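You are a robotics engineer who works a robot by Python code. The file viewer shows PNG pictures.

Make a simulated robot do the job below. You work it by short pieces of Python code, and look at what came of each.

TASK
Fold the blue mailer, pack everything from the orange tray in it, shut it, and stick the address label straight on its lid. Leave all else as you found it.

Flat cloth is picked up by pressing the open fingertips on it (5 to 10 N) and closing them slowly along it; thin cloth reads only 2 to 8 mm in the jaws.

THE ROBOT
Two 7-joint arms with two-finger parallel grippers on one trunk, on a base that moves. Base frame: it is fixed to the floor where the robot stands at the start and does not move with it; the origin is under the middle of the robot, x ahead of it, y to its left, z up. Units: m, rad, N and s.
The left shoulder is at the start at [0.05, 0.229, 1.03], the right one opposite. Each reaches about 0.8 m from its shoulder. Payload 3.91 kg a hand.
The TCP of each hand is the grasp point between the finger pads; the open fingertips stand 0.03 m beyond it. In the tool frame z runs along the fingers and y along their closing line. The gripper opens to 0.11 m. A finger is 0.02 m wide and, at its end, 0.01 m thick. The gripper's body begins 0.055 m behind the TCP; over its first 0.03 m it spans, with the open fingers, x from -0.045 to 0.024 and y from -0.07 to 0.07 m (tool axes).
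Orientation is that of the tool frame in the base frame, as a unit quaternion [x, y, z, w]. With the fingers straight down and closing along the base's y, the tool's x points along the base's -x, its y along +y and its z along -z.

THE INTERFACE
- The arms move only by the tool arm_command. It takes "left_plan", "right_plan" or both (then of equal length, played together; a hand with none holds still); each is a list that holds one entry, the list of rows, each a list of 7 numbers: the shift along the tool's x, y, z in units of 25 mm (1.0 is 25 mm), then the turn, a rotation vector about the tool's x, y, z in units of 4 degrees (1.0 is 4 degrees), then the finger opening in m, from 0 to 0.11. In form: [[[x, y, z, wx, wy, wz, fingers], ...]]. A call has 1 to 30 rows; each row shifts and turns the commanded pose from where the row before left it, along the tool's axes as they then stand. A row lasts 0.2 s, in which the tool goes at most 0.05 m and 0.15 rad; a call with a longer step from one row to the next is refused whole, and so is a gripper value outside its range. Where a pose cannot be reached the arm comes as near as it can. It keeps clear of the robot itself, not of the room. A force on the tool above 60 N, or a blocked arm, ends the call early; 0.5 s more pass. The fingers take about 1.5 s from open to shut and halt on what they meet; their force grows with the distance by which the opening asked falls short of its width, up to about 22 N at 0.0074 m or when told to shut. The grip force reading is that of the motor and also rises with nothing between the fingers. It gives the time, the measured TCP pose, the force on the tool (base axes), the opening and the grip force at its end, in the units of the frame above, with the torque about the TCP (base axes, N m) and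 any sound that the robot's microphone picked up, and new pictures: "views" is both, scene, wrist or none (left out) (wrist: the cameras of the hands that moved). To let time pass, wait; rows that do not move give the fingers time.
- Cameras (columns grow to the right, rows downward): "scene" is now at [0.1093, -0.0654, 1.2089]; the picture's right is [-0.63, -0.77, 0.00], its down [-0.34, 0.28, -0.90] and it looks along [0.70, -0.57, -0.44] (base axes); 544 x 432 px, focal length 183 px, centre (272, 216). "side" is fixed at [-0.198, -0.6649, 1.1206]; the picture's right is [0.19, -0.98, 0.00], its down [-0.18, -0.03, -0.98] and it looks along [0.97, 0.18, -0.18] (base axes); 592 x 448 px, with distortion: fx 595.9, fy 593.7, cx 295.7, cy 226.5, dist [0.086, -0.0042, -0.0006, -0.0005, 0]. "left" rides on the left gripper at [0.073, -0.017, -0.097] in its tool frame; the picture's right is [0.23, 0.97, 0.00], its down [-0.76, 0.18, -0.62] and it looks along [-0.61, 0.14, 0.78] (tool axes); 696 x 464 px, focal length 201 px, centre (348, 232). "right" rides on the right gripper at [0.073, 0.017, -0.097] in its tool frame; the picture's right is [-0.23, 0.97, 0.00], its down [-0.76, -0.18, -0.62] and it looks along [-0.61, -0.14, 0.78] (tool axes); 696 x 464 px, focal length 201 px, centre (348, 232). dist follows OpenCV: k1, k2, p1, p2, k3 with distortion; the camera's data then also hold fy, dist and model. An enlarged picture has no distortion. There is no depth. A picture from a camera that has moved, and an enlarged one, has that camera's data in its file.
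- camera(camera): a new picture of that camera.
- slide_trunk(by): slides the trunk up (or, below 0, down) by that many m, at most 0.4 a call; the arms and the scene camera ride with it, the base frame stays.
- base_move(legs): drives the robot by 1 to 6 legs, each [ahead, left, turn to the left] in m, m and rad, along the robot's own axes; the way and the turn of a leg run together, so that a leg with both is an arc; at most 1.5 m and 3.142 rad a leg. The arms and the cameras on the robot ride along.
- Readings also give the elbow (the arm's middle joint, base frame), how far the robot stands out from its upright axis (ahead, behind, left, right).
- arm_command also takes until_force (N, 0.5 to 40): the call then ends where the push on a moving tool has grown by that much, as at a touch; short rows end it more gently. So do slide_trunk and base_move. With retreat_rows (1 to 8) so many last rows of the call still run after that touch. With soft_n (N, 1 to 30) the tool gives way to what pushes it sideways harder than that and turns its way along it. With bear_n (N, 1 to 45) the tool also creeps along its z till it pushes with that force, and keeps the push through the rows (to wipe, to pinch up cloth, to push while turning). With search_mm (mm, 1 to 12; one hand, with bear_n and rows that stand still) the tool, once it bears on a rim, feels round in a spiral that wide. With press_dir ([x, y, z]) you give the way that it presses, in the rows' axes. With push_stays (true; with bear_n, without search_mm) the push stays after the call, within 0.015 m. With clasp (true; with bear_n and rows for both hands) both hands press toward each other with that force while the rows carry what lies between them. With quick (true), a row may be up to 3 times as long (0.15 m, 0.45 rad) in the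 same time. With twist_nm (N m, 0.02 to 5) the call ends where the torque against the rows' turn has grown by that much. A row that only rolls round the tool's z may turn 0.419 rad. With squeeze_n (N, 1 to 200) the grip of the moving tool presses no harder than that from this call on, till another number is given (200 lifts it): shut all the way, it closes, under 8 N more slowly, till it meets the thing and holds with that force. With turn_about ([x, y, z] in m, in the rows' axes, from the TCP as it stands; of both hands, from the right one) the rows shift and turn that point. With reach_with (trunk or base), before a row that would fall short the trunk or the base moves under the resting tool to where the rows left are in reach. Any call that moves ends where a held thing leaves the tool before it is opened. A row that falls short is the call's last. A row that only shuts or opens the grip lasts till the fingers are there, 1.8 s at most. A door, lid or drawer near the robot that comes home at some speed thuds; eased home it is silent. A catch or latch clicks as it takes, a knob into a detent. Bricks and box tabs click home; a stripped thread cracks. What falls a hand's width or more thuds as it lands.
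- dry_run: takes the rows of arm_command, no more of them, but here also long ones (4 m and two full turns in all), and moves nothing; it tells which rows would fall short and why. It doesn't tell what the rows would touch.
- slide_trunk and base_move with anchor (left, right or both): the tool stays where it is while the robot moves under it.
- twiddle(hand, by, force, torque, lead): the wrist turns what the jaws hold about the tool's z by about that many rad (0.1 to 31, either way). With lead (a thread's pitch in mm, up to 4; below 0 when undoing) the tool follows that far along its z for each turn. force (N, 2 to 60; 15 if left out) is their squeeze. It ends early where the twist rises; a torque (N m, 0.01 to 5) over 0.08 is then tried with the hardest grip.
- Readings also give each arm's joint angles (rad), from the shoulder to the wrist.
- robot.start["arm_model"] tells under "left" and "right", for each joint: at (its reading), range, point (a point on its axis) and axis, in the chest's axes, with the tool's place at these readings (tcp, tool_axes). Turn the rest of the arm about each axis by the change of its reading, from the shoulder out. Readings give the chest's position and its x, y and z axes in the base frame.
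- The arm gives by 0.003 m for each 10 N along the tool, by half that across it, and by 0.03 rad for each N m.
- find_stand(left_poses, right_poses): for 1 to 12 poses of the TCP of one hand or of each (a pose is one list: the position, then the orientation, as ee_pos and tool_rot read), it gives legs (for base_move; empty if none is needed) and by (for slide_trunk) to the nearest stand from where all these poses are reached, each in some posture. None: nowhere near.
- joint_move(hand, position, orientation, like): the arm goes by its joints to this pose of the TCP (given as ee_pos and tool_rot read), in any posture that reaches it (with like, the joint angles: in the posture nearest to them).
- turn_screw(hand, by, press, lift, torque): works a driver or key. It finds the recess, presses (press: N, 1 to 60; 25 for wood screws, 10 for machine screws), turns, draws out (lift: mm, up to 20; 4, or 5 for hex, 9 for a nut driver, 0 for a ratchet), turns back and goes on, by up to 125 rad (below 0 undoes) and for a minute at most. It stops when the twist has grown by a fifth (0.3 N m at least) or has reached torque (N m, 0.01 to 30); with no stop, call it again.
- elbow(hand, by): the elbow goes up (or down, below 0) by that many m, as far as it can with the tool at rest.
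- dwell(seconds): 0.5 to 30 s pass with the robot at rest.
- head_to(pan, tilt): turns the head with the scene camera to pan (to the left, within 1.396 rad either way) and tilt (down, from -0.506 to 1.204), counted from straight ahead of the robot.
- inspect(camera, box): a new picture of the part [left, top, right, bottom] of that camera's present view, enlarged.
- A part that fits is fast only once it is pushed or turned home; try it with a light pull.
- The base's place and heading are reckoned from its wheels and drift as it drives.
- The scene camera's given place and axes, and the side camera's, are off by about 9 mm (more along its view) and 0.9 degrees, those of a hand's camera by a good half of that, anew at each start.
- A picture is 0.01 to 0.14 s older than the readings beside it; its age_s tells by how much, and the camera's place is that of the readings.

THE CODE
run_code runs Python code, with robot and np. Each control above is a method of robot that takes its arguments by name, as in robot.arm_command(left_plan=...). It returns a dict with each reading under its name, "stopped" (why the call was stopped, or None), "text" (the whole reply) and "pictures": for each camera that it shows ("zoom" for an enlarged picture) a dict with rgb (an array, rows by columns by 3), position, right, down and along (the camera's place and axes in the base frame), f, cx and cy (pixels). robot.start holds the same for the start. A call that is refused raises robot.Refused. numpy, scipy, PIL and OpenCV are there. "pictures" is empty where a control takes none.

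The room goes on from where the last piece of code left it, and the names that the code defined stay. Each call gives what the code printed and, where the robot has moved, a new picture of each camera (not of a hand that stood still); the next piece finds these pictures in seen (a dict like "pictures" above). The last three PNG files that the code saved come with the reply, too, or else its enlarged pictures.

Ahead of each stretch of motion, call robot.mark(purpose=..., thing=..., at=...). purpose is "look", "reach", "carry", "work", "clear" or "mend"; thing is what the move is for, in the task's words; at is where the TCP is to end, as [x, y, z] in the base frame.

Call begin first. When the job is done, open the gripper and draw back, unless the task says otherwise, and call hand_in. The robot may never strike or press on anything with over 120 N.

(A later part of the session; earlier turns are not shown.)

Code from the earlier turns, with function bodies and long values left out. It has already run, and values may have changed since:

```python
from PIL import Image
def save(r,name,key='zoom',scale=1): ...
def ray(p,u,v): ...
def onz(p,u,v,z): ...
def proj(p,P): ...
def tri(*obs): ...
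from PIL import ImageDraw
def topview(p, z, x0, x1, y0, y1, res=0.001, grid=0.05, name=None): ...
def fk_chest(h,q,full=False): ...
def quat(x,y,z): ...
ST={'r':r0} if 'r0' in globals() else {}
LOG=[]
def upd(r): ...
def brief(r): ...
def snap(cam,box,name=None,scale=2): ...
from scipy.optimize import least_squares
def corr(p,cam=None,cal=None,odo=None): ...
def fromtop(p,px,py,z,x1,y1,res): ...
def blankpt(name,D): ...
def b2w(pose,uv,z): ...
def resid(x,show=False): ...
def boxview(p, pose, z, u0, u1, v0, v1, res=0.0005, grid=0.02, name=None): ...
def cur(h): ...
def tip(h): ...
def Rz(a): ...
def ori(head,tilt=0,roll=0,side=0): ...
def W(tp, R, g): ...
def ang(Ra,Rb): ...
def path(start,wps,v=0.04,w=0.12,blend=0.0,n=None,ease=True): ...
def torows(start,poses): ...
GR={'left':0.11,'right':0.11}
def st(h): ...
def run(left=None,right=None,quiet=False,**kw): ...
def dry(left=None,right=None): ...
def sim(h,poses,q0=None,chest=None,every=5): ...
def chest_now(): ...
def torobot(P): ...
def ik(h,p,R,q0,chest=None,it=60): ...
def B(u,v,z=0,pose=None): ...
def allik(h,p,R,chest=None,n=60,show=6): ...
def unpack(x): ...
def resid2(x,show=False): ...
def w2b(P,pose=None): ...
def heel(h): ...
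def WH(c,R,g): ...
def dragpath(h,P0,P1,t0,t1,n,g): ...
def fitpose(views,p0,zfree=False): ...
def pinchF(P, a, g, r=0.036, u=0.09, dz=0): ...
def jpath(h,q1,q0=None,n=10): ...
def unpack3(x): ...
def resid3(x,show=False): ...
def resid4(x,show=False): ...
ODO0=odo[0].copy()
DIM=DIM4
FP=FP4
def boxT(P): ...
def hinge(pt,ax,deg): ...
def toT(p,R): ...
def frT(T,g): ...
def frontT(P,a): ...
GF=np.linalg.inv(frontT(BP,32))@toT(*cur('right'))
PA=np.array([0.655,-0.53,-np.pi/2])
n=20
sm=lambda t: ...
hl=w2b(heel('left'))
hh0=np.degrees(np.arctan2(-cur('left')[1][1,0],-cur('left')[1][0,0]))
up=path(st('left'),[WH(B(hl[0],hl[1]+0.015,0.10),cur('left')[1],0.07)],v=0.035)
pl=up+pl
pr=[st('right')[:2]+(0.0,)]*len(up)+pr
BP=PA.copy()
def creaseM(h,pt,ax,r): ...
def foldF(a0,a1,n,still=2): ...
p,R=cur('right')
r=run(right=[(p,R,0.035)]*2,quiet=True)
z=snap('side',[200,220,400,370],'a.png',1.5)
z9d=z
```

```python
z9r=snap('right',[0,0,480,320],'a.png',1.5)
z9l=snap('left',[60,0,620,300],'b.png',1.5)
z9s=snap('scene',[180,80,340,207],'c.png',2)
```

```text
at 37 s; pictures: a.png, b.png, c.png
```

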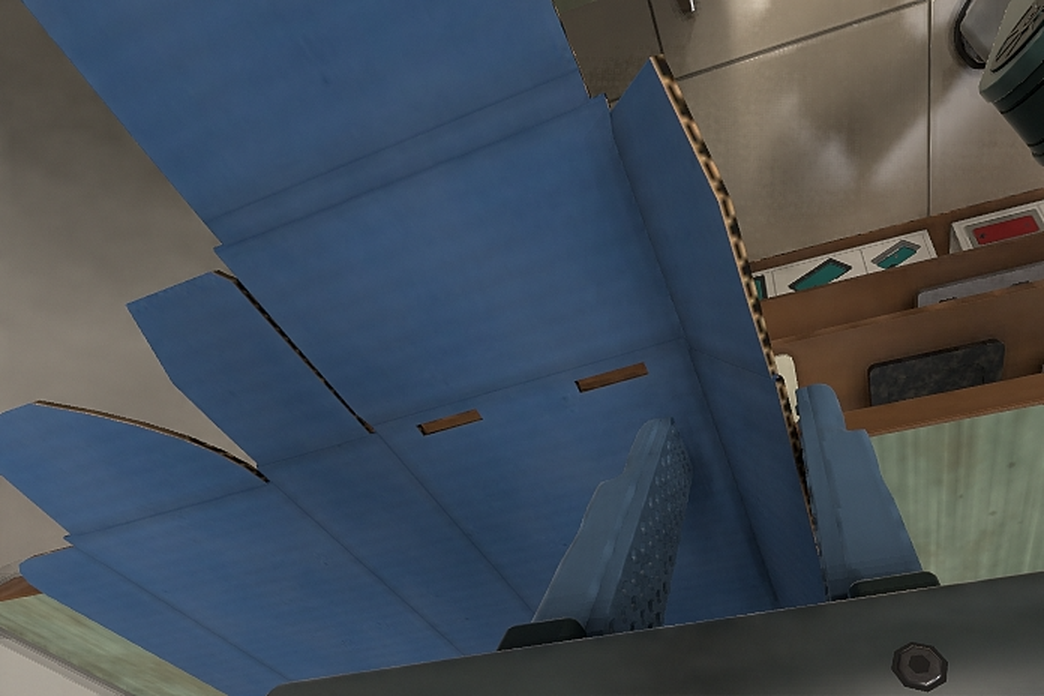

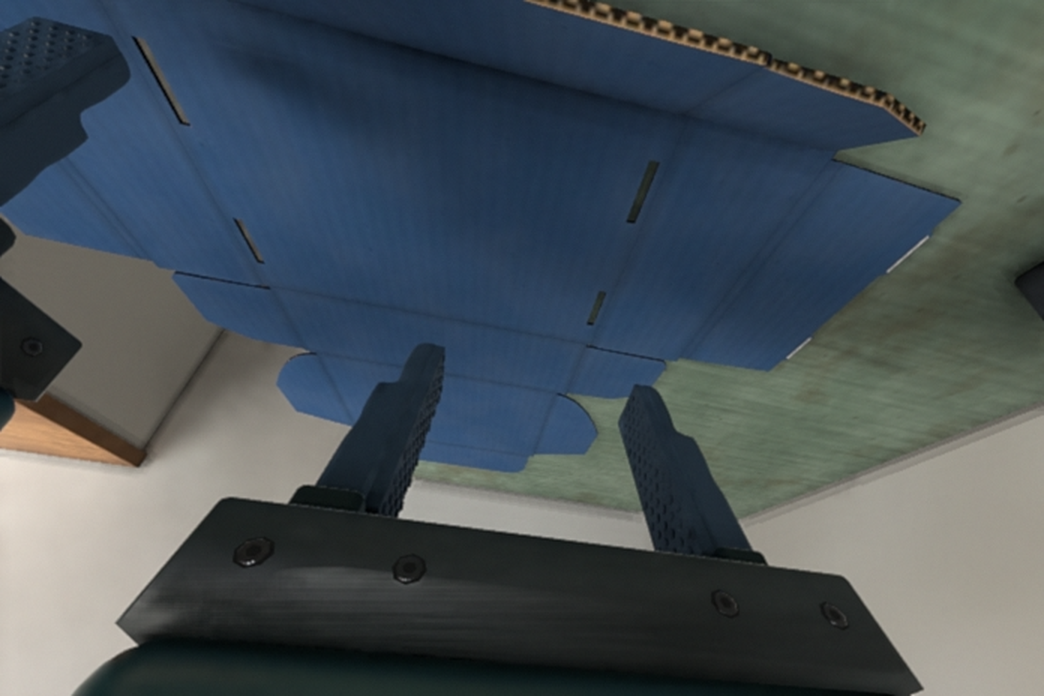

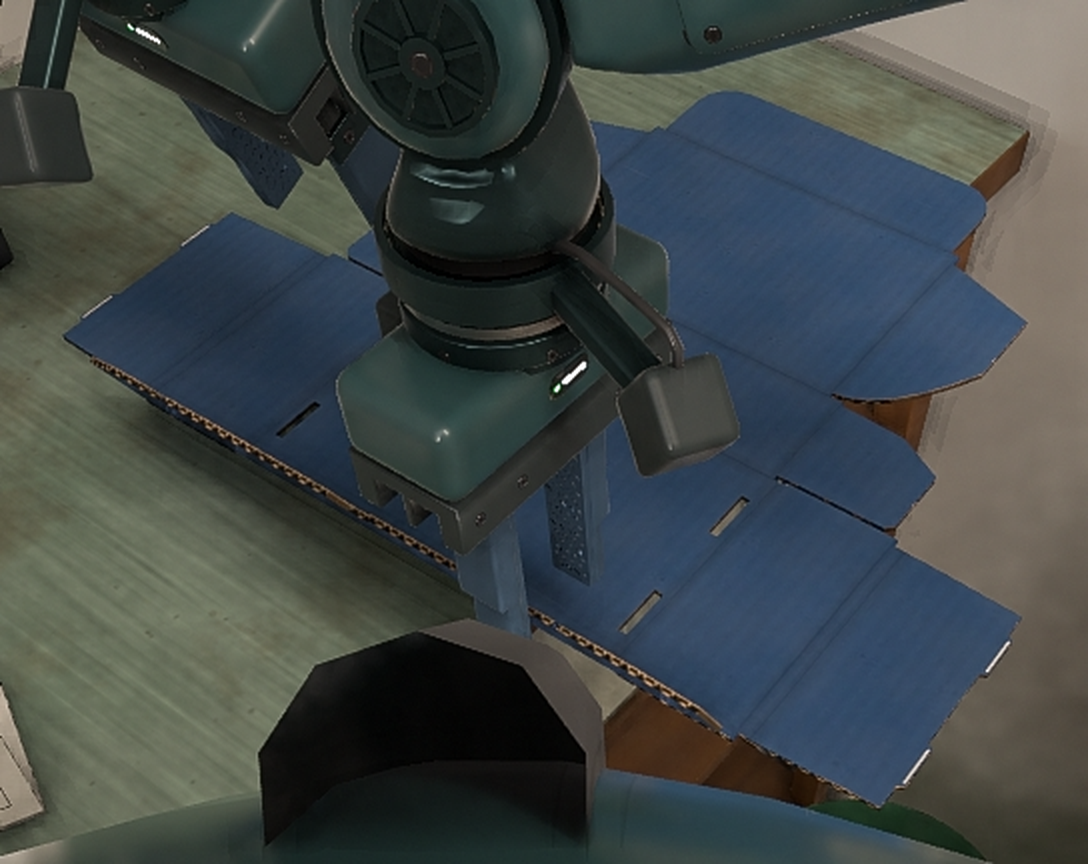

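```python
HZ=-0.0015
ANG=dict(F=58,B=0,L=0,T=0,dL=0,dR=0,eFL=0,eFR=0,eBL=0,eBR=0,oL=0,oR=0,sL=0,sR=0,iL=0,iR=0)
def panels(P,A):
    T={'base':boxT(P)}
    T['F']=T['base']@hinge([0,-.068,HZ],[-1,0,0],A['F']); T['B']=T['base']@hinge([0,.068,HZ],[1,0,0],A['B'])
    T['L']=T['B']@hinge([0,.131,HZ],[1,0,0],A['L']); T['T']=T['L']@hinge([0,.261,HZ],[1,0,0],A['T'])
    for s,n in((-1,'L'),(1,'R')):
        ax=[0,-s,0]
        T['d'+n]=T['L']@hinge([s*.0985,0,HZ],ax,A['d'+n])
        T['eF'+n]=T['F']@hinge([s*.106,0,HZ],ax,A['eF'+n]); T['eB'+n]=T['B']@hinge([s*.106,0,HZ],ax,A['eB'+n])
        T['o'+n]=T['base']@hinge([s*.109,0,HZ],ax,A['o'+n]); T['s'+n]=T['o'+n]@hinge([s*.1715,0,HZ],ax,A['s'+n]); T['i'+n]=T['s'+n]@hinge([s*.1785,0,HZ],ax,A['i'+n])
    return T
OUT={'base':[(-.109,-.068),(.109,-.068),(.109,.068),(-.109,.068)],'F':[(-.106,-.068),(-.106,-.130),(.106,-.130),(.106,-.068)],'B':[(-.106,.068),(-.106,.131),(.106,.131),(.106,.068)],
 'L':[(-.0985,.131),(-.0985,.261),(.0985,.261),(.0985,.131)],'T':[(-.093,.261),(-.093,.305),(-.078,.318),(.078,.318),(.093,.305),(.093,.261)]}
for s,n in((-1,'L'),(1,'R')):
    f=lambda L:[(s*a,b) for a,b in L]
    OUT['d'+n]=f([(.0985,.134),(.115,.139),(.135,.158),(.1513,.187),(.1513,.235),(.0985,.254)])
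    OUT['eF'+n]=f([(.106,-.070),(.167,-.070),(.167,-.112),(.142,-.126),(.106,-.128)]); OUT['eB'+n]=f([(.106,.070),(.167,.070),(.167,.112),(.142,.126),(.106,.129)])
    OUT['o'+n]=f([(.109,-.068),(.1715,-.068),(.1715,.068),(.109,.068)]); OUT['s'+n]=f([(.1715,-.064),(.1785,-.064),(.1785,.064),(.1715,.064)])
    OUT['i'+n]=f([(.1785,-.064),(.2392,-.0606),(.2392,.0606),(.1785,.064)])
def pt(T,k,u,v,z=0): return (T[k]@[u,v,z,1])[:3]
def overlay(p,P=None,A=None,name='o.png',scale=1.5,cam=None,extra=None):
    P=BP if P is None else P; T=panels(P,A or ANG); cam=cam or p['cam']; q=corr(p,cam,odo=ODO0 if cam=='side' else None)
    im=Image.fromarray(p['rgb']); im=im.resize((int(im.width*scale),int(im.height*scale)),Image.LANCZOS); d=ImageDraw.Draw(im)
    def line(a,b,col):
        X=np.linspace(a,b,8); X=X[(X-q['position'])@q['along']>0.015]
        if len(X)>1: d.line([tuple(x) for x in (proj(q,X)+0.5)*scale],fill=col,width=1)
    for k,o in OUT.items():
        X=[pt(T,k,*c) for c in o]
        for a,b in zip(X,X[1:]+X[:1]): line(a,b,(255,255,0))
    for a,b in extra or []: line(a,b,(255,0,0))
    im.save(name)
def fitbox(views,free,pose=True,show=True,zfree=False):
    """views: (pic,scale,[((panel,u,v[,z]),(px,py)),...])"""
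    def un(x):
        A=dict(ANG); A.update({k:x[4+i]*100 for i,k in enumerate(free)}); return (x[:3] if pose else BP),A
    def f(x):
        P,A=un(x); T=panels(P,A); out=[]
        for p,sc,ob in views:
            q=corr(p,odo=ODO0 if p['cam']=='side' else None)
            for l,uv in ob:
                if isinstance(l,str): l=(('i'+l[5] if l.startswith('inner') else 'base'),*blankpt(l,DIM))
                X=pt(T,*l)+[0,0,x[3]*zfree]; out+=list((proj(q,X)[0]-np.array(uv)/sc)*np.linalg.norm(X-q['position'])/q['f']*1000)
        return np.array(out)
    s=least_squares(f,np.r_[BP,0,[ANG[k]/100 for k in free]],x_scale=0.01,loss='soft_l1'); P,A=un(s.x)
    if show: print('pose',P,np.degrees(P[2]).round(1),'dz',s.x[3].round(4),{k:round(A[k],1) for k in free},'res mm',f(s.x).round(1))
    return np.array(P),A
BP,ANG=fitbox([(z9r,1.5,[('slotRF',(611,377)),('slotRB',(449,422)),('cornRB',(374,433)),(('F',.106,-.130),(773,377)),(('eFR',.167,-.112),(650,58))]),
 (z9l,1.5,[('slotRF',(162,82)),('slotRB',(249,241)),('slotLF',(643,192)),('slotLB',(597,308)),('innerLF',(961,202)),('innerLB',(772,370)),(('eFL',-.167,-.112),(921,135)),(('F',-.106,-.130),(766,67))]),
 (z9s,2,[('slotRF',(641,612)),('slotRB',(730,516)),('slotLF',(298,419)),('innerLF',(64,337)),('innerLB',(232,213)),('innerRF',(880,804)),('innerRB',(1020,618))])],['F','eFR','eFL','oR'])
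overlay(z9d,name='a.png')
```

```text
pose [ 0.6543 -0.5382 -1.539 ] -88.2 dz -0.0892 {'F': np.float64(61.6), 'eFR': np.float64(0.5), 'eFL': np.float64(0.2), 'oR': np.float64(-0.5)} res mm [ 0.7  0.1  1.5 -0.2  0.8 -0.5 -0.4  0.7  0.3  3.6  0.5  0.2  0.6 -0.   0.3  0.2  0.1 -0.3  0.9 -0.9 -2.3 -0.6 -1.1 -0.5  1.5  0.1  1.1 -0.3  1.  -0.2  1.5
  0.4  1.5 -0.2  1.5  0.9  0.9  1.1  1.2 -0.1]
at 37 s; pictures: a.png
```

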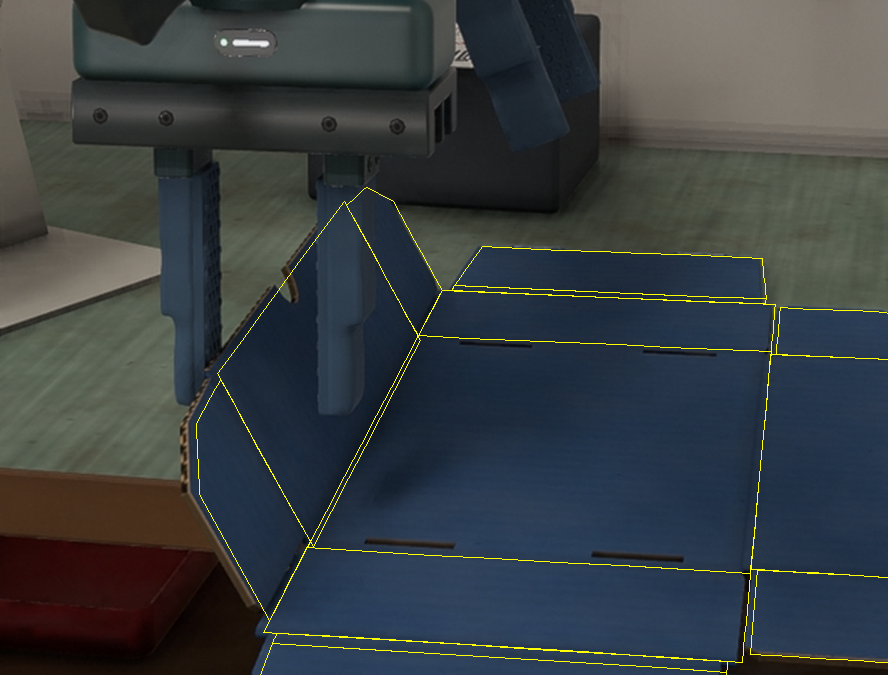

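```python
hd=np.degrees(BP[2])
RH=ori(hd+1,21)
w=WH(B(-0.06,0.012,0.003),RH,0.11)
robot.mark(purpose='reach',thing='base panel of the blue mailer: hold it down',at=list(w[0]))
pl=path(st('left'),[WH(B(-0.06,0.012,0.03),RH,0.11),w],v=0.025,blend=0.01)
r=run(left=pl,quiet=True); print(r['stopped'],r['left_force'],w2b(heel('left')))
def press(h,N,n=5,g=None):
    p,R=cur(h); return run(**{h:[(p,R,GR[h] if g is None else g)]*n},bear_n=N,press_dir=list(map(float,R.T@[0,0,-1])),push_stays=True)
r=press('left',26); print(w2b(heel('left')),r['left_joint angles'])
```

```text
None [0.1, 0.5, -0.3] [-0.061   0.0117  0.0023]
t=40.0 stopped=None
 l p=[0.7159, -0.5471, 0.8334] tip=[ 0.7164 -0.5581  0.8055] z=[ 0.02 -0.37 -0.93] F=[0.1, 6.9, 26.8] T=[0.22, 0.16, -0.07] w=0.1098 g=0.1 el=[0.7597, -0.1892, 1.0773]
 r p=[0.5644, -0.4576, 0.8716] tip=[ 0.5635 -0.4579  0.8416] z=[-0.03 -0.01 -1.  ] F=[0.9, 0.0, 0.2] T=[0.04, 0.03, -0.02] w=0.0347 g=0.0 el=[0.3073, -0.5612, 1.1591]
 left_mean force: [0.08, 5.04, 16.35]
 left_still pressing with: 26
 right_mean force: [0.09, -0.07, 0.22]
 left joints allow a turn about the tool's z of: [0.175, -5.934]
 stops so far: 1
   left rows 5 err [ 0.0003 -0.0006 -0.0024] 0.006
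[-0.0613  0.0125 -0.0001] [1.473, 0.44, -1.744, 1.307, -1.717, 0.981, -2.822]
at 40 s; pictures: scene, left, side
```

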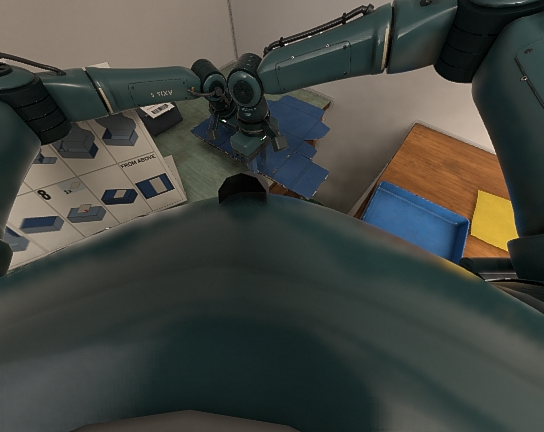

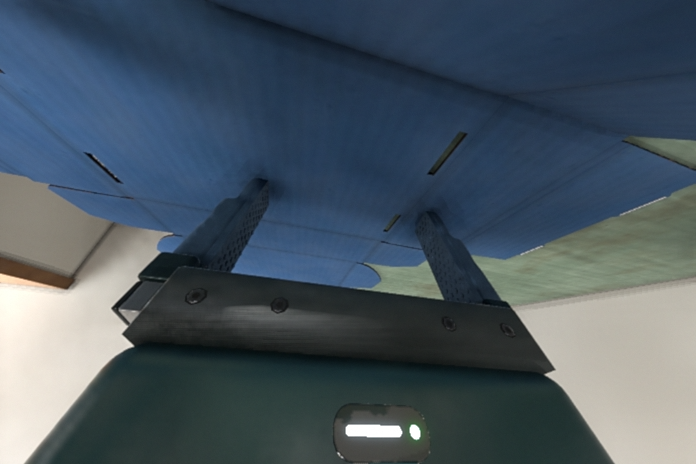

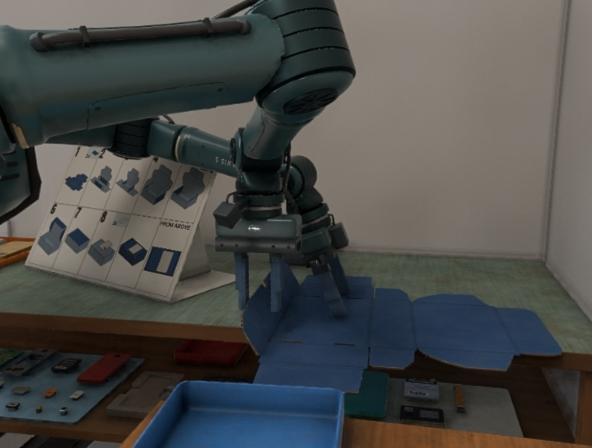

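```python
RF=ori(hd,0,-90)
def fwpush(a,g=0.035,r_=0.05,u=0.088):
    ar=np.radians(a); off=0.0015
    c=B(u,-0.068-r_*np.cos(ar)-off*np.sin(ar),HZ+r_*np.sin(ar)-off*np.cos(ar))
    return W(c-RF[:,1]*g/2,RF,g)
pr=path(st('right'),[fwpush(a) for a in (90,105,120,135,150)],v=0.012)
robot.mark(purpose='work',thing='front wall of the blue mailer: set its crease',at=list(pr[-1][0]))
r=run(right=pr+[pr[-1]]*4)
z=snap('side',[200,220,400,370],'a.png',1.5)
```

```text
t=42.7 stopped=None
 l p=[0.7159, -0.5473, 0.8333] tip=[ 0.7164 -0.5585  0.8055] z=[ 0.02 -0.37 -0.93] F=[-0.4, 6.5, 26.4] T=[0.14, 0.17, 0.05] w=0.1098 g=0.1 el=[0.7594, -0.1877, 1.077]
 r p=[0.5665, -0.5299, 0.8591] tip=[ 0.5664 -0.5292  0.8291] z=[-0.    0.02 -1.  ] F=[-1.4, 7.0, 8.9] T=[0.33, 0.07, 0.08] w=0.0363 g=2.9 el=[0.2844, -0.5753, 1.142]
 left_mean force: [0.71, 5.49, 25.22]
 left_still pressing with: 26
 right_mean force: [-1.27, 7.47, 10.13]
 right joints allow a turn about the tool's z of: [3.142, -3.142]
 stops so far: 1
   right rows 13 err [0.0004 0.0032 0.0024] 0.024
at 43 s; pictures: scene, right, side, a.png
```

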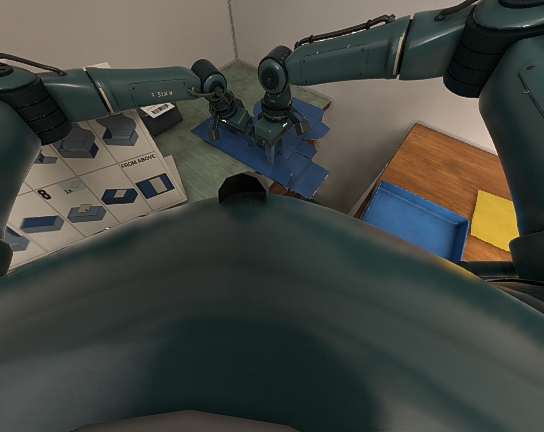

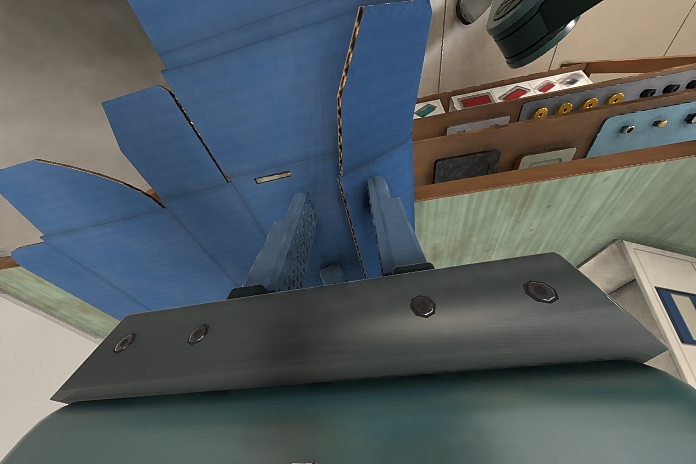

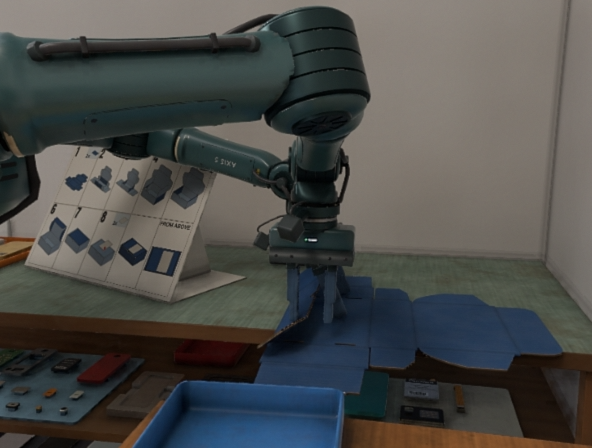

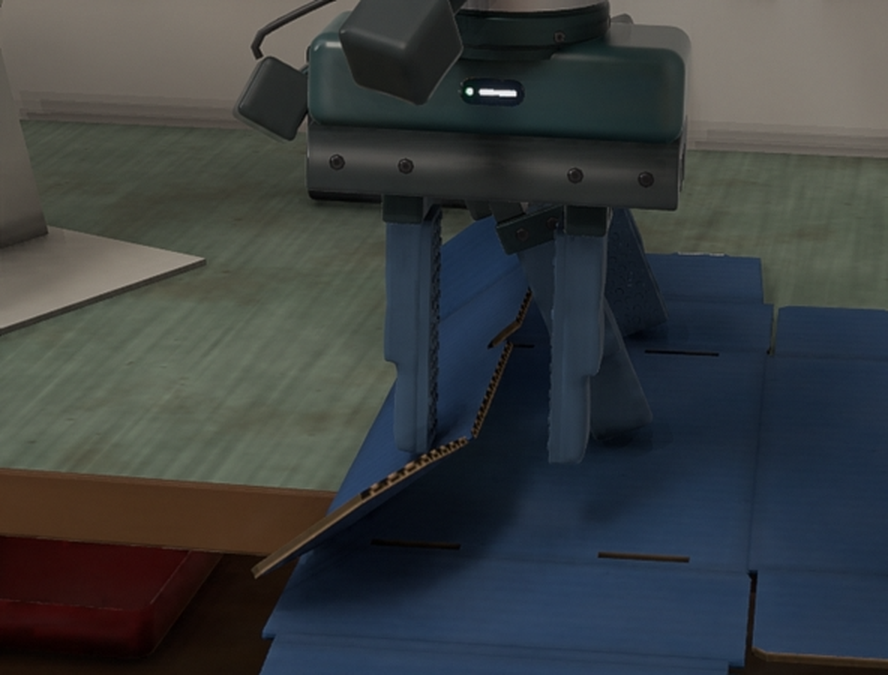

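```python
z10=z
w=fwpush(75)
pr=path(st('right'),[fwpush(a) for a in (125,100,75)],v=0.02)
robot.mark(purpose='clear',thing='front wall of the blue mailer',at=list(pr[-1][0]))
r=run(right=pr+[pr[-1]]*2)
z11d=snap('side',[200,220,400,370],'a.png',1.5)
z11r=snap('right',[0,0,480,320],'b.png',1.5)
```

```text
t=45.3 stopped=None
 l p=[0.7159, -0.5476, 0.8334] tip=[ 0.7164 -0.5587  0.8056] z=[ 0.02 -0.37 -0.93] F=[-0.5, 7.0, 27.5] T=[0.14, 0.17, 0.08] w=0.1098 g=0.1 el=[0.7589, -0.1886, 1.0795]
 r p=[0.5658, -0.4807, 0.8712] tip=[ 0.5657 -0.4811  0.8412] z=[-0.   -0.01 -1.  ] F=[-0.3, 0.5, 0.9] T=[-0.01, -0.02, -0.01] w=0.0347 g=0.2 el=[0.2945, -0.5676, 1.1563]
 left_mean force: [-0.02, 7.44, 26.98]
 left_still pressing with: 26
 right_mean force: [-0.11, 0.67, 0.12]
 right joints allow a turn about the tool's z of: [2.967, -3.316]
 stops so far: 1
   right rows 7 err [ 0.0015 -0.0045 -0.0072] 0.016
at 45 s; pictures: scene, right, side, a.png, b.png
```

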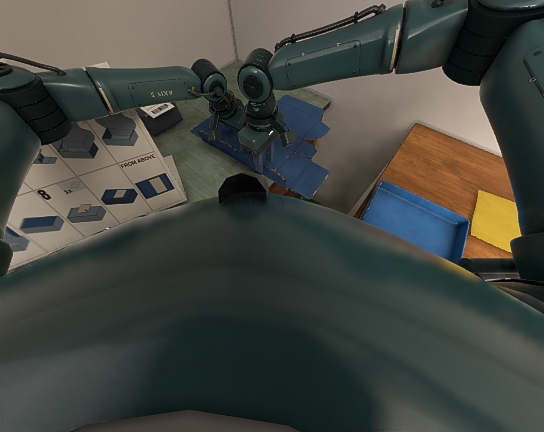

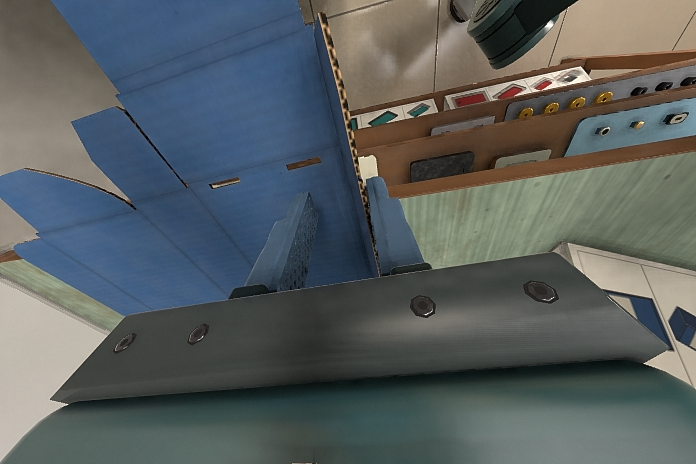

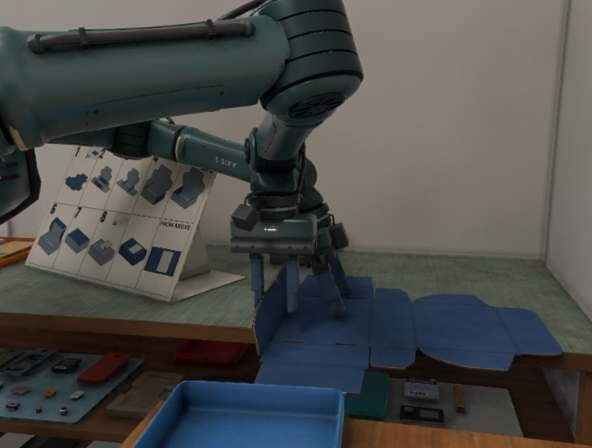

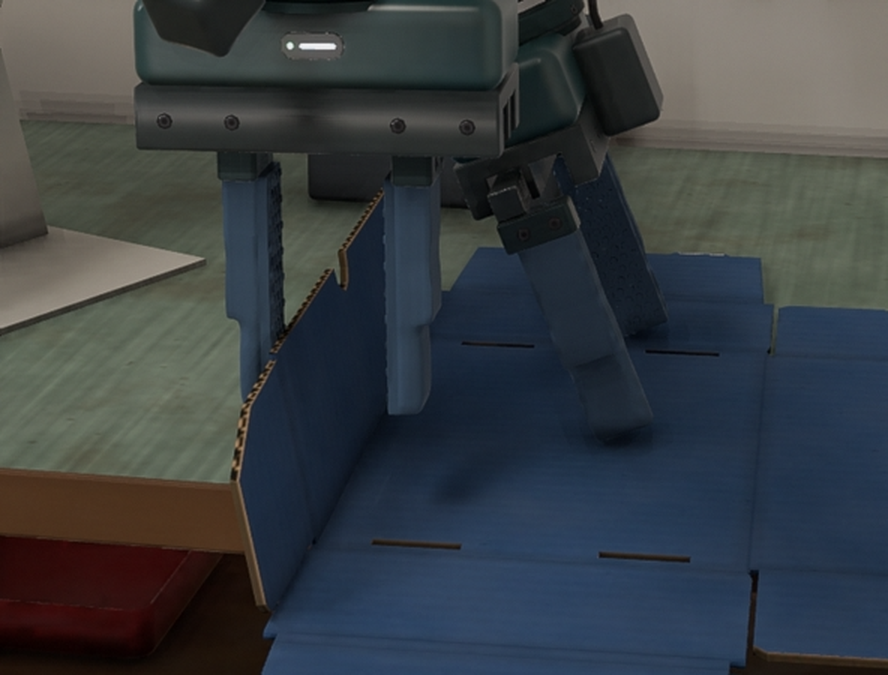

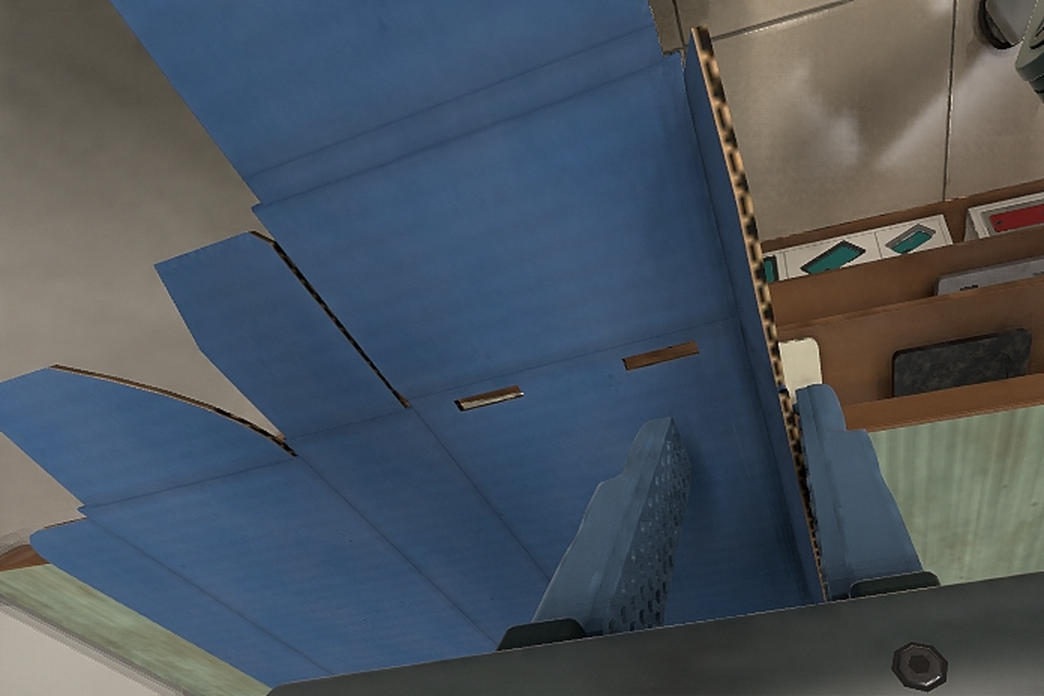

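```python
BP,ANG=fitbox([(z11r,1.5,[('slotRF',(661,356)),('slotRB',(489,398)),('cornRB',(410,407)),(('F',.106,-.130),(781,392)),(('eFR',.167,-.112),(694,30)),(('eBR',.167,.112),(155,264))])],['F','eFR'])
P,A=fitbox([(z10,1.5,[(('F',.106,-.130),(475,437)),(('eFR',.167,-.070),(254,577)),(('eFR',.167,-.112),(366,498))])],['F','eFR'],pose=False)
P,A=fitbox([(z11d,1.5,[(('F',.106,-.130),(277,354)),(('eFR',.167,-.070),(266,604)),(('eFR',.167,-.112),(239,480))])],['F','eFR'],pose=False)
print(w2b(tip('right')+cur('right')[1][:,1]*0.0173))
overlay(z11d,name='a.png')
```

```text
pose [ 0.6533 -0.5392 -1.5332] -87.8 dz -0.3476 {'F': np.float64(78.6), 'eFR': np.float64(-1.0)} res mm [-0.7 -0.8 -0.2 -1.  -1.  -1.2 -0.3 -1.8  0.3  1.9  3.3  0.3]
pose [ 0.6533 -0.5392 -1.5332] -87.8 dz 0.0 {'F': np.float64(142.9), 'eFR': np.float64(-17.1)} res mm [-0.4  3.  -2.9  0.5 -2.2  0.9]
pose [ 0.6533 -0.5392 -1.5332] -87.8 dz -0.0 {'F': np.float64(79.3), 'eFR': np.float64(-2.3)} res mm [ 0.3  1.6  0.4  6.1 -0.1  1.9]
[ 0.0851 -0.0786  0.039 ]
at 45 s; pictures: a.png
```

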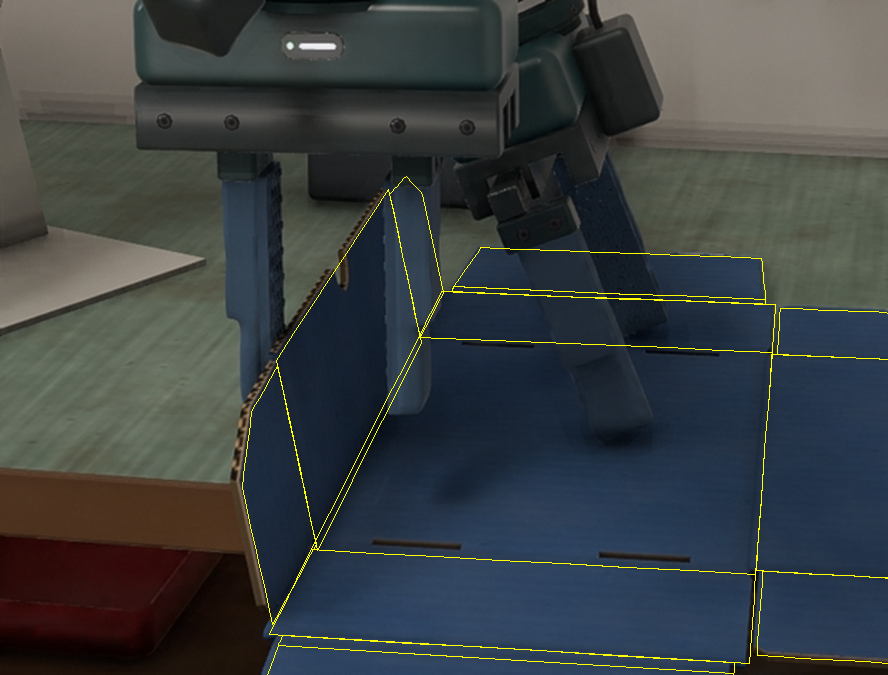

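```python
CMD={}
def st(h): return (*CMD[h],GR[h]) if h in CMD else (*cur(h),GR[h])
def run(left=None,right=None,quiet=False,**kw):
    n=max(len(left or []),len(right or [])); H={h:list(p)+[p[-1]]*(n-len(p)) for h,p in(('left',left),('right',right)) if p}
    k=int(np.ceil(n/30)); m=int(np.ceil(n/k))
    for i in range(0,n,m):
        a={h+'_plan':[torows(st(h),p[i:i+m])] for h,p in H.items()}
        r=upd(robot.arm_command(**a,**kw))
        for h,p in H.items():
            e=p[i:i+m][-1]; GR[h]=e[2]; CMD[h]=e[:2]
            loaded=np.linalg.norm(r[h+'_force'])>2.0
            if r['stopped'] or 'bear_n' in kw or 'soft_n' in kw or (not loaded and i+m>=n and np.linalg.norm(cur(h)[0]-e[0])>0.002): CMD.pop(h)
        if r['stopped']: break
    LOG.append(r)
    if not quiet:
        brief(r)
        for h,p in H.items(): print('  ',h,'rows',n,'err',(cur(h)[0]-p[-1][0]).round(4),round(ang(cur(h)[1],p[-1][1]),3))
    return r
p,R=cur('right'); vv=B(0,1)-B(0,0); uu=B(1,0)-B(0,0); zz=np.array([0,0,1.])
pr=path(st('right'),[(p-0.016*vv+0.005*zz,R,0.035),(p-0.02*vv+0.045*zz+0.01*uu,R,0.035)],v=0.02,blend=0.008)
robot.mark(purpose='clear',thing='front wall of the blue mailer',at=list(pr[-1][0]))
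r=run(right=pr)
z12d=snap('side',[200,220,400,370],'a.png',1.5)
z12r=snap('right',[0,0,480,320],'b.png',1.5)
```

```text
t=46.4 stopped=None
 l p=[0.7159, -0.5476, 0.8334] tip=[ 0.7164 -0.5587  0.8056] z=[ 0.02 -0.37 -0.93] F=[-0.7, 7.5, 26.7] T=[0.19, 0.15, 0.11] w=0.1098 g=0.1 el=[0.7593, -0.1913, 1.0784]
 r p=[0.5544, -0.4605, 0.9164] tip=[ 0.5543 -0.461   0.8864] z=[-0.   -0.02 -1.  ] F=[-0.1, -0.1, 0.3] T=[0.01, -0.02, 0.02] w=0.0346 g=0.0 el=[0.2859, -0.5646, 1.1848]
 left_still pressing with: 26
 right joints allow a turn about the tool's z of: [2.967, -3.316]
 stops so far: 1
   right rows 4 err [-0.0007  0.0006  0.0002] 0.002
at 46 s; pictures: scene, right, side, a.png, b.png
```

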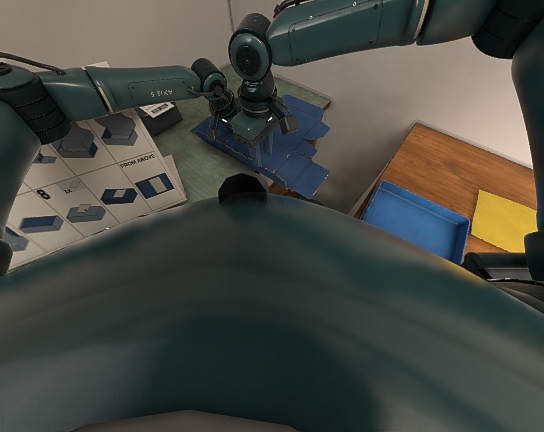

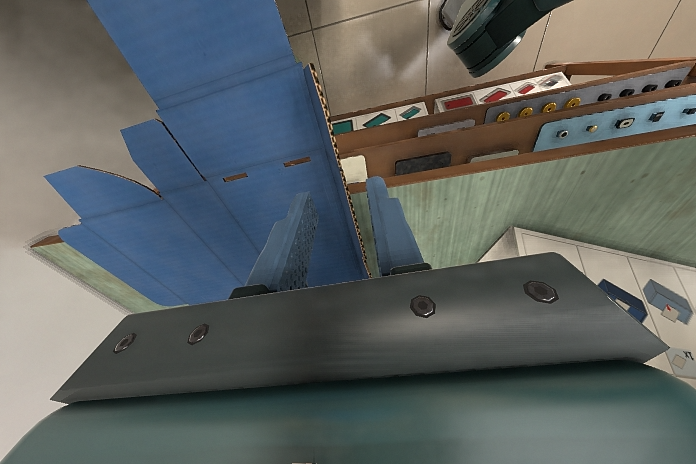

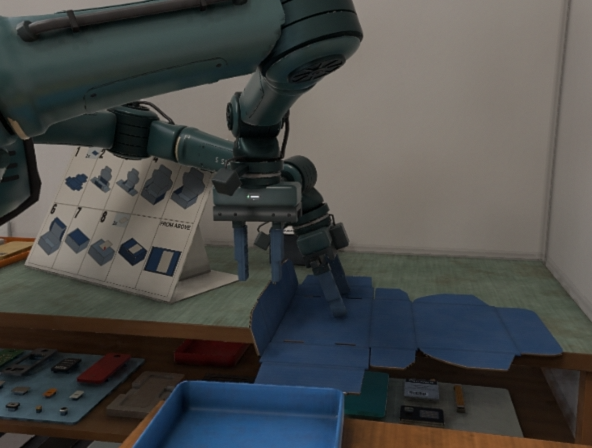

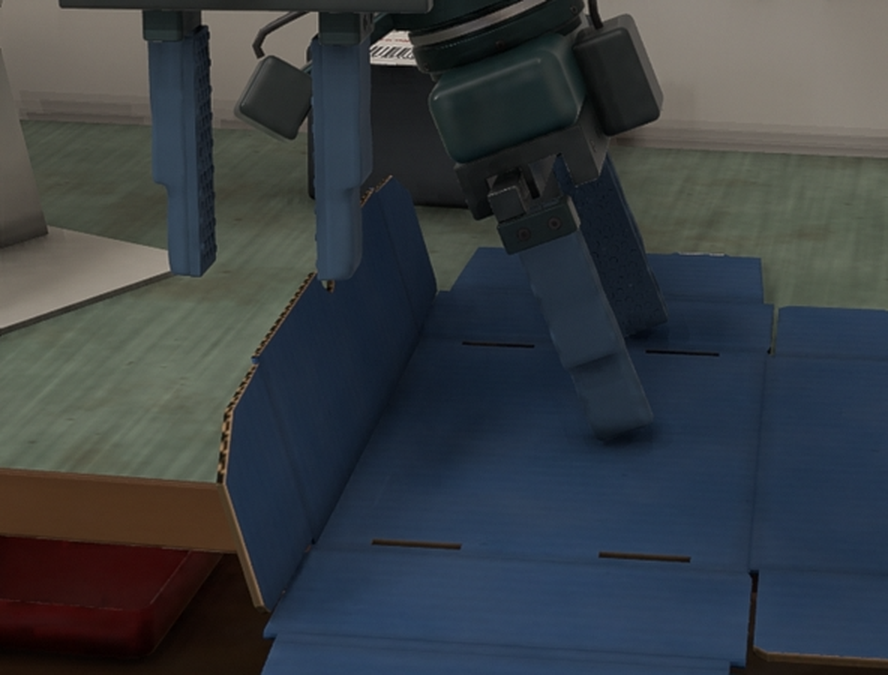

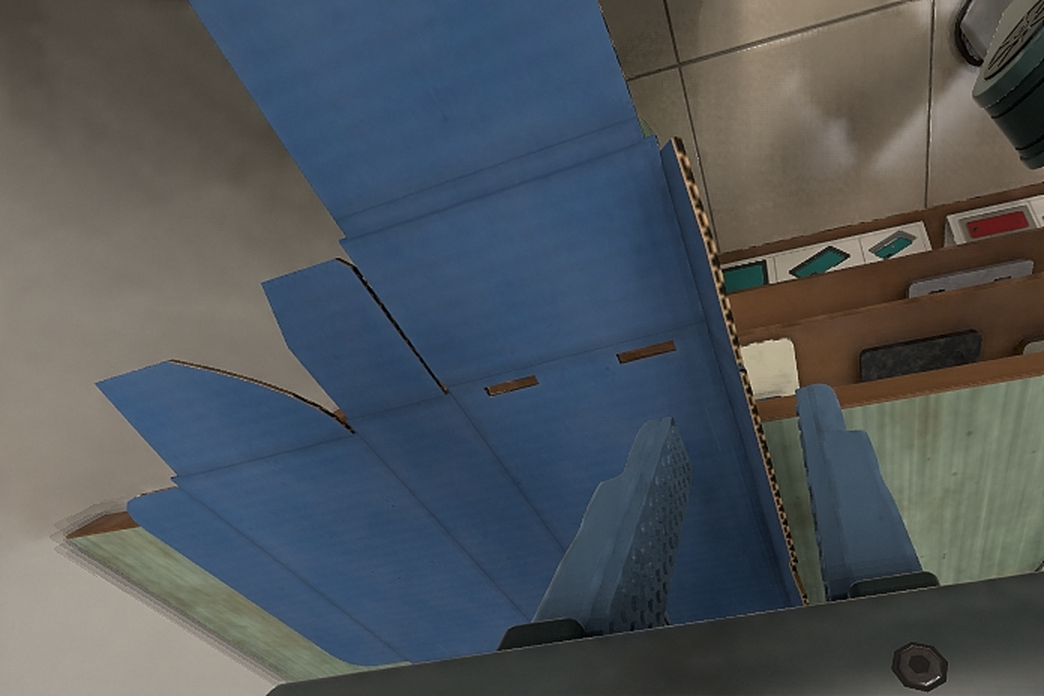

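```python
P,A=fitbox([(z12d,1.5,[(('F',.106,-.130),(259,358)),(('eFR',.167,-.112),(226,483))])],['F','eFR'],pose=False)
BP,ANG=fitbox([(z12r,1.5,[('slotRF',(646,352)),('slotRB',(512,385)),('cornRB',(448,393)),(('F',.106,-.130),(729,334)),(('eFR',.167,-.112),(675,139)),(('eBR',.167,.112),(262,283)),(('dR',.1513,.235),(96,383))])],['F','eFR'])
print(ST['time_s'])
```

```text
pose [ 0.6533 -0.5392 -1.5332] -87.8 dz 0.0 {'F': np.float64(73.9), 'eFR': np.float64(-1.7)} res mm [0.2 1.3 0.2 1.8]
pose [ 0.6539 -0.5388 -1.5287] -87.6 dz -0.0498 {'F': np.float64(75.9), 'eFR': np.float64(-4.4)} res mm [-1.1 -0.9 -1.1 -0.5 -1.2 -0.8  0.3 11.8  0.   0.   1.3  0.5  0.7 -0.6]
46.4
at 46 s; pictures: none, as the robot has not moved
```

```python
ANG['F']=74; ANG['eFR']=-2
qs=corr(seen['scene'],'scene'); qd=corr(seen['side'],'side',odo=ODO0)
print('tray corners',tri((qs,385,182),(qd,342,390)), onz(qs,385,182,0.865), onz(qs,364,218,0.865),onz(qd,342,390,0.865),onz(qd,184,382,0.865))
def segd(a,b,c,d):
    A=np.linspace(a,b,25)[:,None]; C=np.linspace(c,d,40)[None]; return np.linalg.norm(A-C,axis=2).min()
OBS={'tray':([0.295,-0.48,0.867],[0.30,-0.69,0.867]),'cab':([0.292,-0.42,0.835],[0.29,-0.93,0.835]),'card':(FP['cardBR'],FP['cardTR']),'cardtop':(FP['cardTR'],FP['cardTR']+[0.18,0.39,0])}
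def sim(h,poses,q0=None,chest=None,every=5):
    q=np.array(q0 if q0 is not None else ST[h+'_joint angles']); worst={}
    for i,(p,R,g) in enumerate(poses):
        q,e,pts=ik(h,p,R,q,chest); cam=p+R@[0.08,0.017 if h=='right' else -0.017,-0.105]
        for k,(c,d) in OBS.items():
            for nm,a,b,rad in(('fore',pts[3],pts[5],0.042),('hand',pts[5],p-0.07*R[:,2],0.045),('cam',cam,cam,0.022),('body',p+R@[0,-.05,-.08],p+R@[0,.05,-.08],0.033)):
                x=segd(a,b,np.array(c),np.array(d))-rad
                if x<worst.get(k,(9,))[0]: worst[k]=(round(x,3),nm,i)
        if i%every==0 or i==len(poses)-1 or e>0.003: print(i,'e%.3f'%e,q.round(2),'el',pts[3].round(2),'wr',pts[5].round(2))
    print({k:v for k,v in worst.items() if v[0]<0.1}); return q
hd=np.degrees(BP[2])
def RS(psi,inc,roll=0): return ori(hd+90+psi,90-inc,roll)
def WC(c,R,g=0.0,back=0.005): return W(np.array(c)+back*R[:,2],R,g)   # c: centre of the closed tip
def backpt(a,r_,u,off=0.0135):
    ar=np.radians(a); return B(u,0.068+r_*np.cos(ar)+off*np.sin(ar),HZ+r_*np.sin(ar)-off*np.cos(ar))
R0=RS(0,38)
entry=[WC(B(0.17,0.10,0.075),RS(-15,48,-20)),WC(B(0.168,0.152,0.03),R0),WC(B(0.152,0.152,-0.006),R0),WC(B(0.108,0.152,-0.041),R0)]
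pr=path(st('right'),entry,blend=0.015,v=0.035)
lift=[WC(backpt(a,r_,u),RS(ps,38)) for a,r_,u,ps in((0,.084,.098,0),(15,.084,.09,0),(30,.083,.088,0),(45,.08,.086,3),(60,.075,.084,8),(75,.066,.082,14),(90,.056,.08,20))]
q=sim('right',pr+path(pr[-1],lift,v=0.015))
RH=ori(hd+8,25)
wl=WH(B(-0.052,-0.022,0.002),RH,0.11)
sim('left',[st('left')]); sim('left',[wl])
```

```text
tray corners (array([ 0.2796, -0.6009,  0.8695]), [0.0024, 0.0024]) [ 0.2782 -0.6024  0.865 ] [ 0.2764 -0.4766  0.865 ] [ 0.2928 -0.6012  0.865 ] [ 0.2831 -0.4546  0.865 ]
0 e0.000 [ 1.84  0.23 -1.9   1.66  1.77 -1.26  0.42] el [ 0.27 -0.57  1.18] wr [ 0.54 -0.47  1.1 ]
5 e0.000 [ 1.72  0.84 -1.94  1.93  1.24 -0.74  0.22] el [ 0.09 -0.61  1.13] wr [ 0.38 -0.59  1.05]
10 e0.000 [ 1.23  0.84 -1.65  1.43  2.06 -0.42 -0.84] el [ 0.08 -0.6   1.03] wr [ 0.34 -0.7   0.93]
15 e0.000 [ 1.24  0.69 -1.63  1.3   2.   -0.44 -0.76] el [ 0.13 -0.61  1.02] wr [ 0.4  -0.7   0.93]
20 e0.000 [ 1.33  0.72 -1.59  1.42  1.97 -0.57 -0.71] el [ 0.12 -0.61  1.05] wr [ 0.41 -0.69  0.99]
23 e0.000 [ 1.27  0.68 -1.48  1.39  2.06 -0.75 -0.95] el [ 0.13 -0.61  1.03] wr [ 0.42 -0.69  0.99]
{'tray': (np.float64(0.016), 'fore', 12), 'cab': (np.float64(0.033), 'cam', 9)}
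0 e0.000 [ 1.48  0.44 -1.75  1.3  -1.71  0.98 -2.82] el [ 0.76 -0.19  1.08] wr [ 0.71 -0.48  1.01]
{'card': (np.float64(0.016), 'fore', 0), 'cardtop': (np.float64(0.036), 'fore', 0)}
0 e0.000 [ 1.49  0.56 -1.78  1.57 -1.91  0.96 -2.48] el [ 0.78 -0.15  1.08] wr [ 0.69 -0.43  1.01]
{'card': (np.float64(0.022), 'fore', 0), 'cardtop': (np.float64(0.05), 'fore', 0)}
at 46 s; pictures: none, as the robot has not moved
```

```python
OBS['tray']=([0.283,-0.455,0.868],[0.283,-0.602,0.868])
pr=path(st('right'),entry[:2],blend=0.02,v=0.035)
pl=path(st('left'),[WH(heel('left')+0.008*zz,cur('left')[1],0.11),WH(B(-0.052,-0.022,0.008),RH,0.11),wl],v=0.012,blend=0.004)
robot.mark(purpose='reach',thing='back wall of the blue mailer',at=list(entry[-1][0]))
r=run(left=pl,right=pr,quiet=True); print(r['stopped'],r['left_force'],w2b(heel('left')))
r=press('left',30,4); print(w2b(heel('left')))
z13r=snap('right',[100,40,600,330],'a.png',1.5)
```

```text
None [0.9, -4.2, 19.9] [-0.0515 -0.0165 -0.0003]
t=50.5 stopped=None
 l p=[0.7038, -0.5161, 0.8329] tip=[ 0.7061 -0.5291  0.806 ] z=[ 0.08 -0.43 -0.9 ] F=[3.7, 8.4, 30.9] T=[0.04, 0.37, -0.08] w=0.1098 g=0.1 el=[0.7752, -0.1617, 1.0819]
 r p=[0.4725, -0.6964, 0.848] tip=[ 0.496  -0.6955  0.8294] z=[ 0.78  0.03 -0.62] F=[-0.3, 0.4, 0.8] T=[-0.01, 0.02, 0.02] w=0.0001 g=17.1 el=[0.0571, -0.6072, 1.0674]
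 left_mean force: [2.96, 7.85, 31.94]
 left_still pressing with: 30
 right_mean force: [-0.08, -0.32, 0.21]
 left joints allow a turn about the tool's z of: [0.524, -6.109]
 stops so far: 1
   left rows 4 err [-0.0001  0.0001 -0.0001] 0.007
[-0.0514 -0.0163 -0.0004]
at 51 s; pictures: scene, right, left, side, a.png
```

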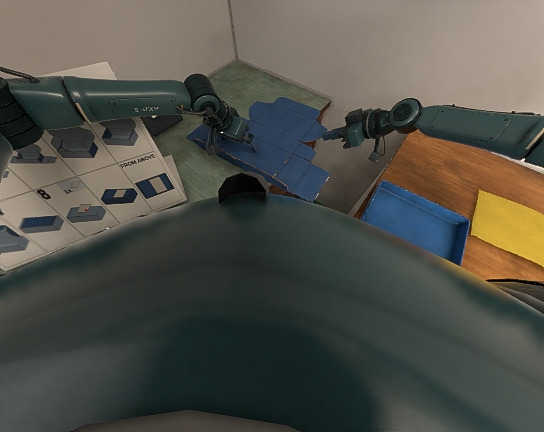

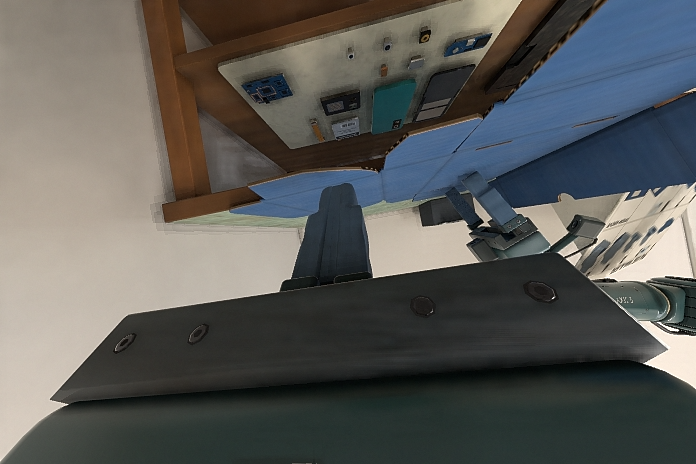

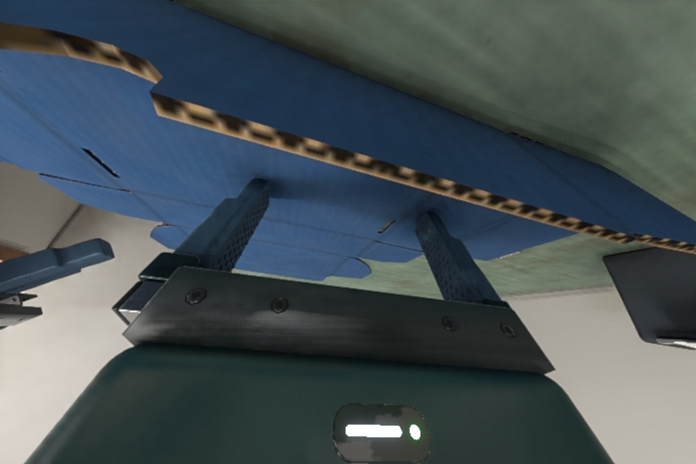

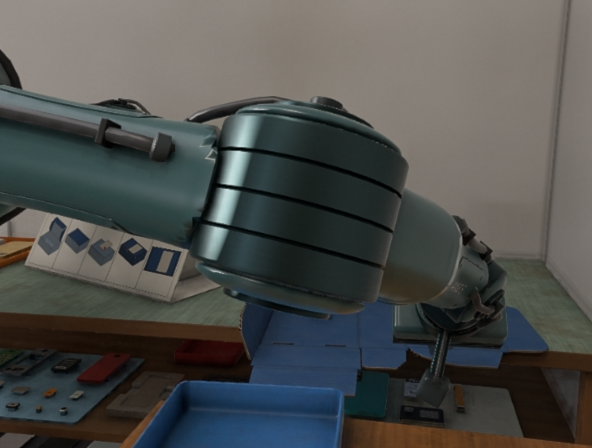

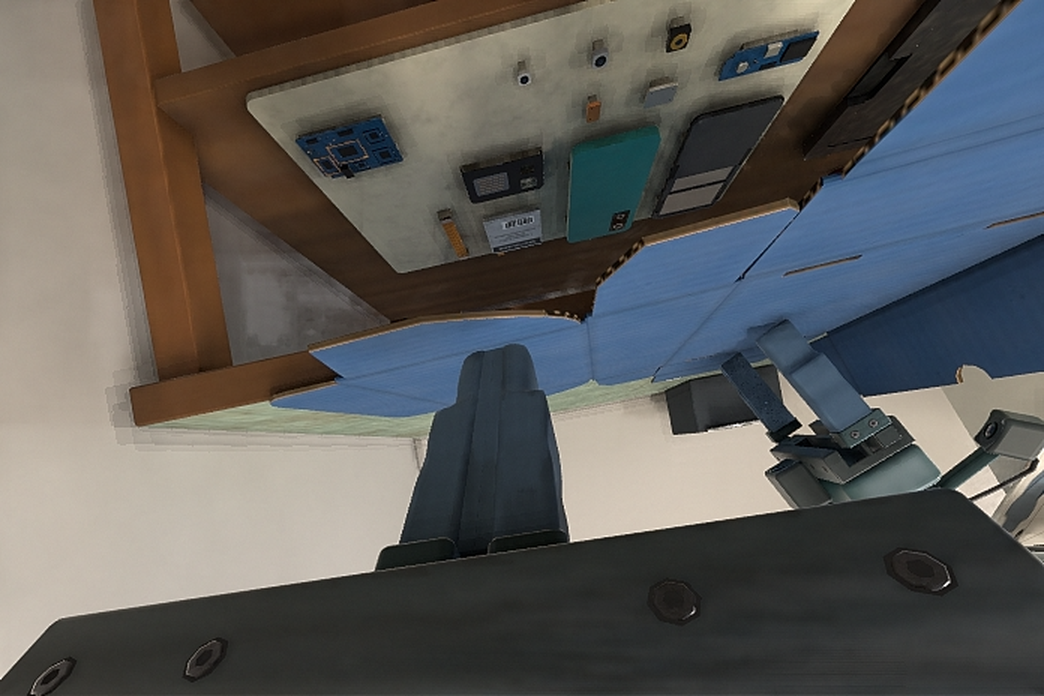

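```python
def st(h):
    if h in CMD: return (*CMD[h],GR[h])
    p,R=cur(h); F=np.array(ST[h+'_force'])
    if np.linalg.norm(F)>2.5: p=p-R@(np.array([.00015,.00015,.0003])*(R.T@F))
    return (p,R,GR[h])
z13s=snap('scene',[185,85,345,212],'a.png',2)
z13l=snap('left',[0,120,480,300],'b.png',1.5)
overlay(z13s,name='c.png',scale=2)
```

```text
at 51 s; pictures: a.png, b.png, c.png
```

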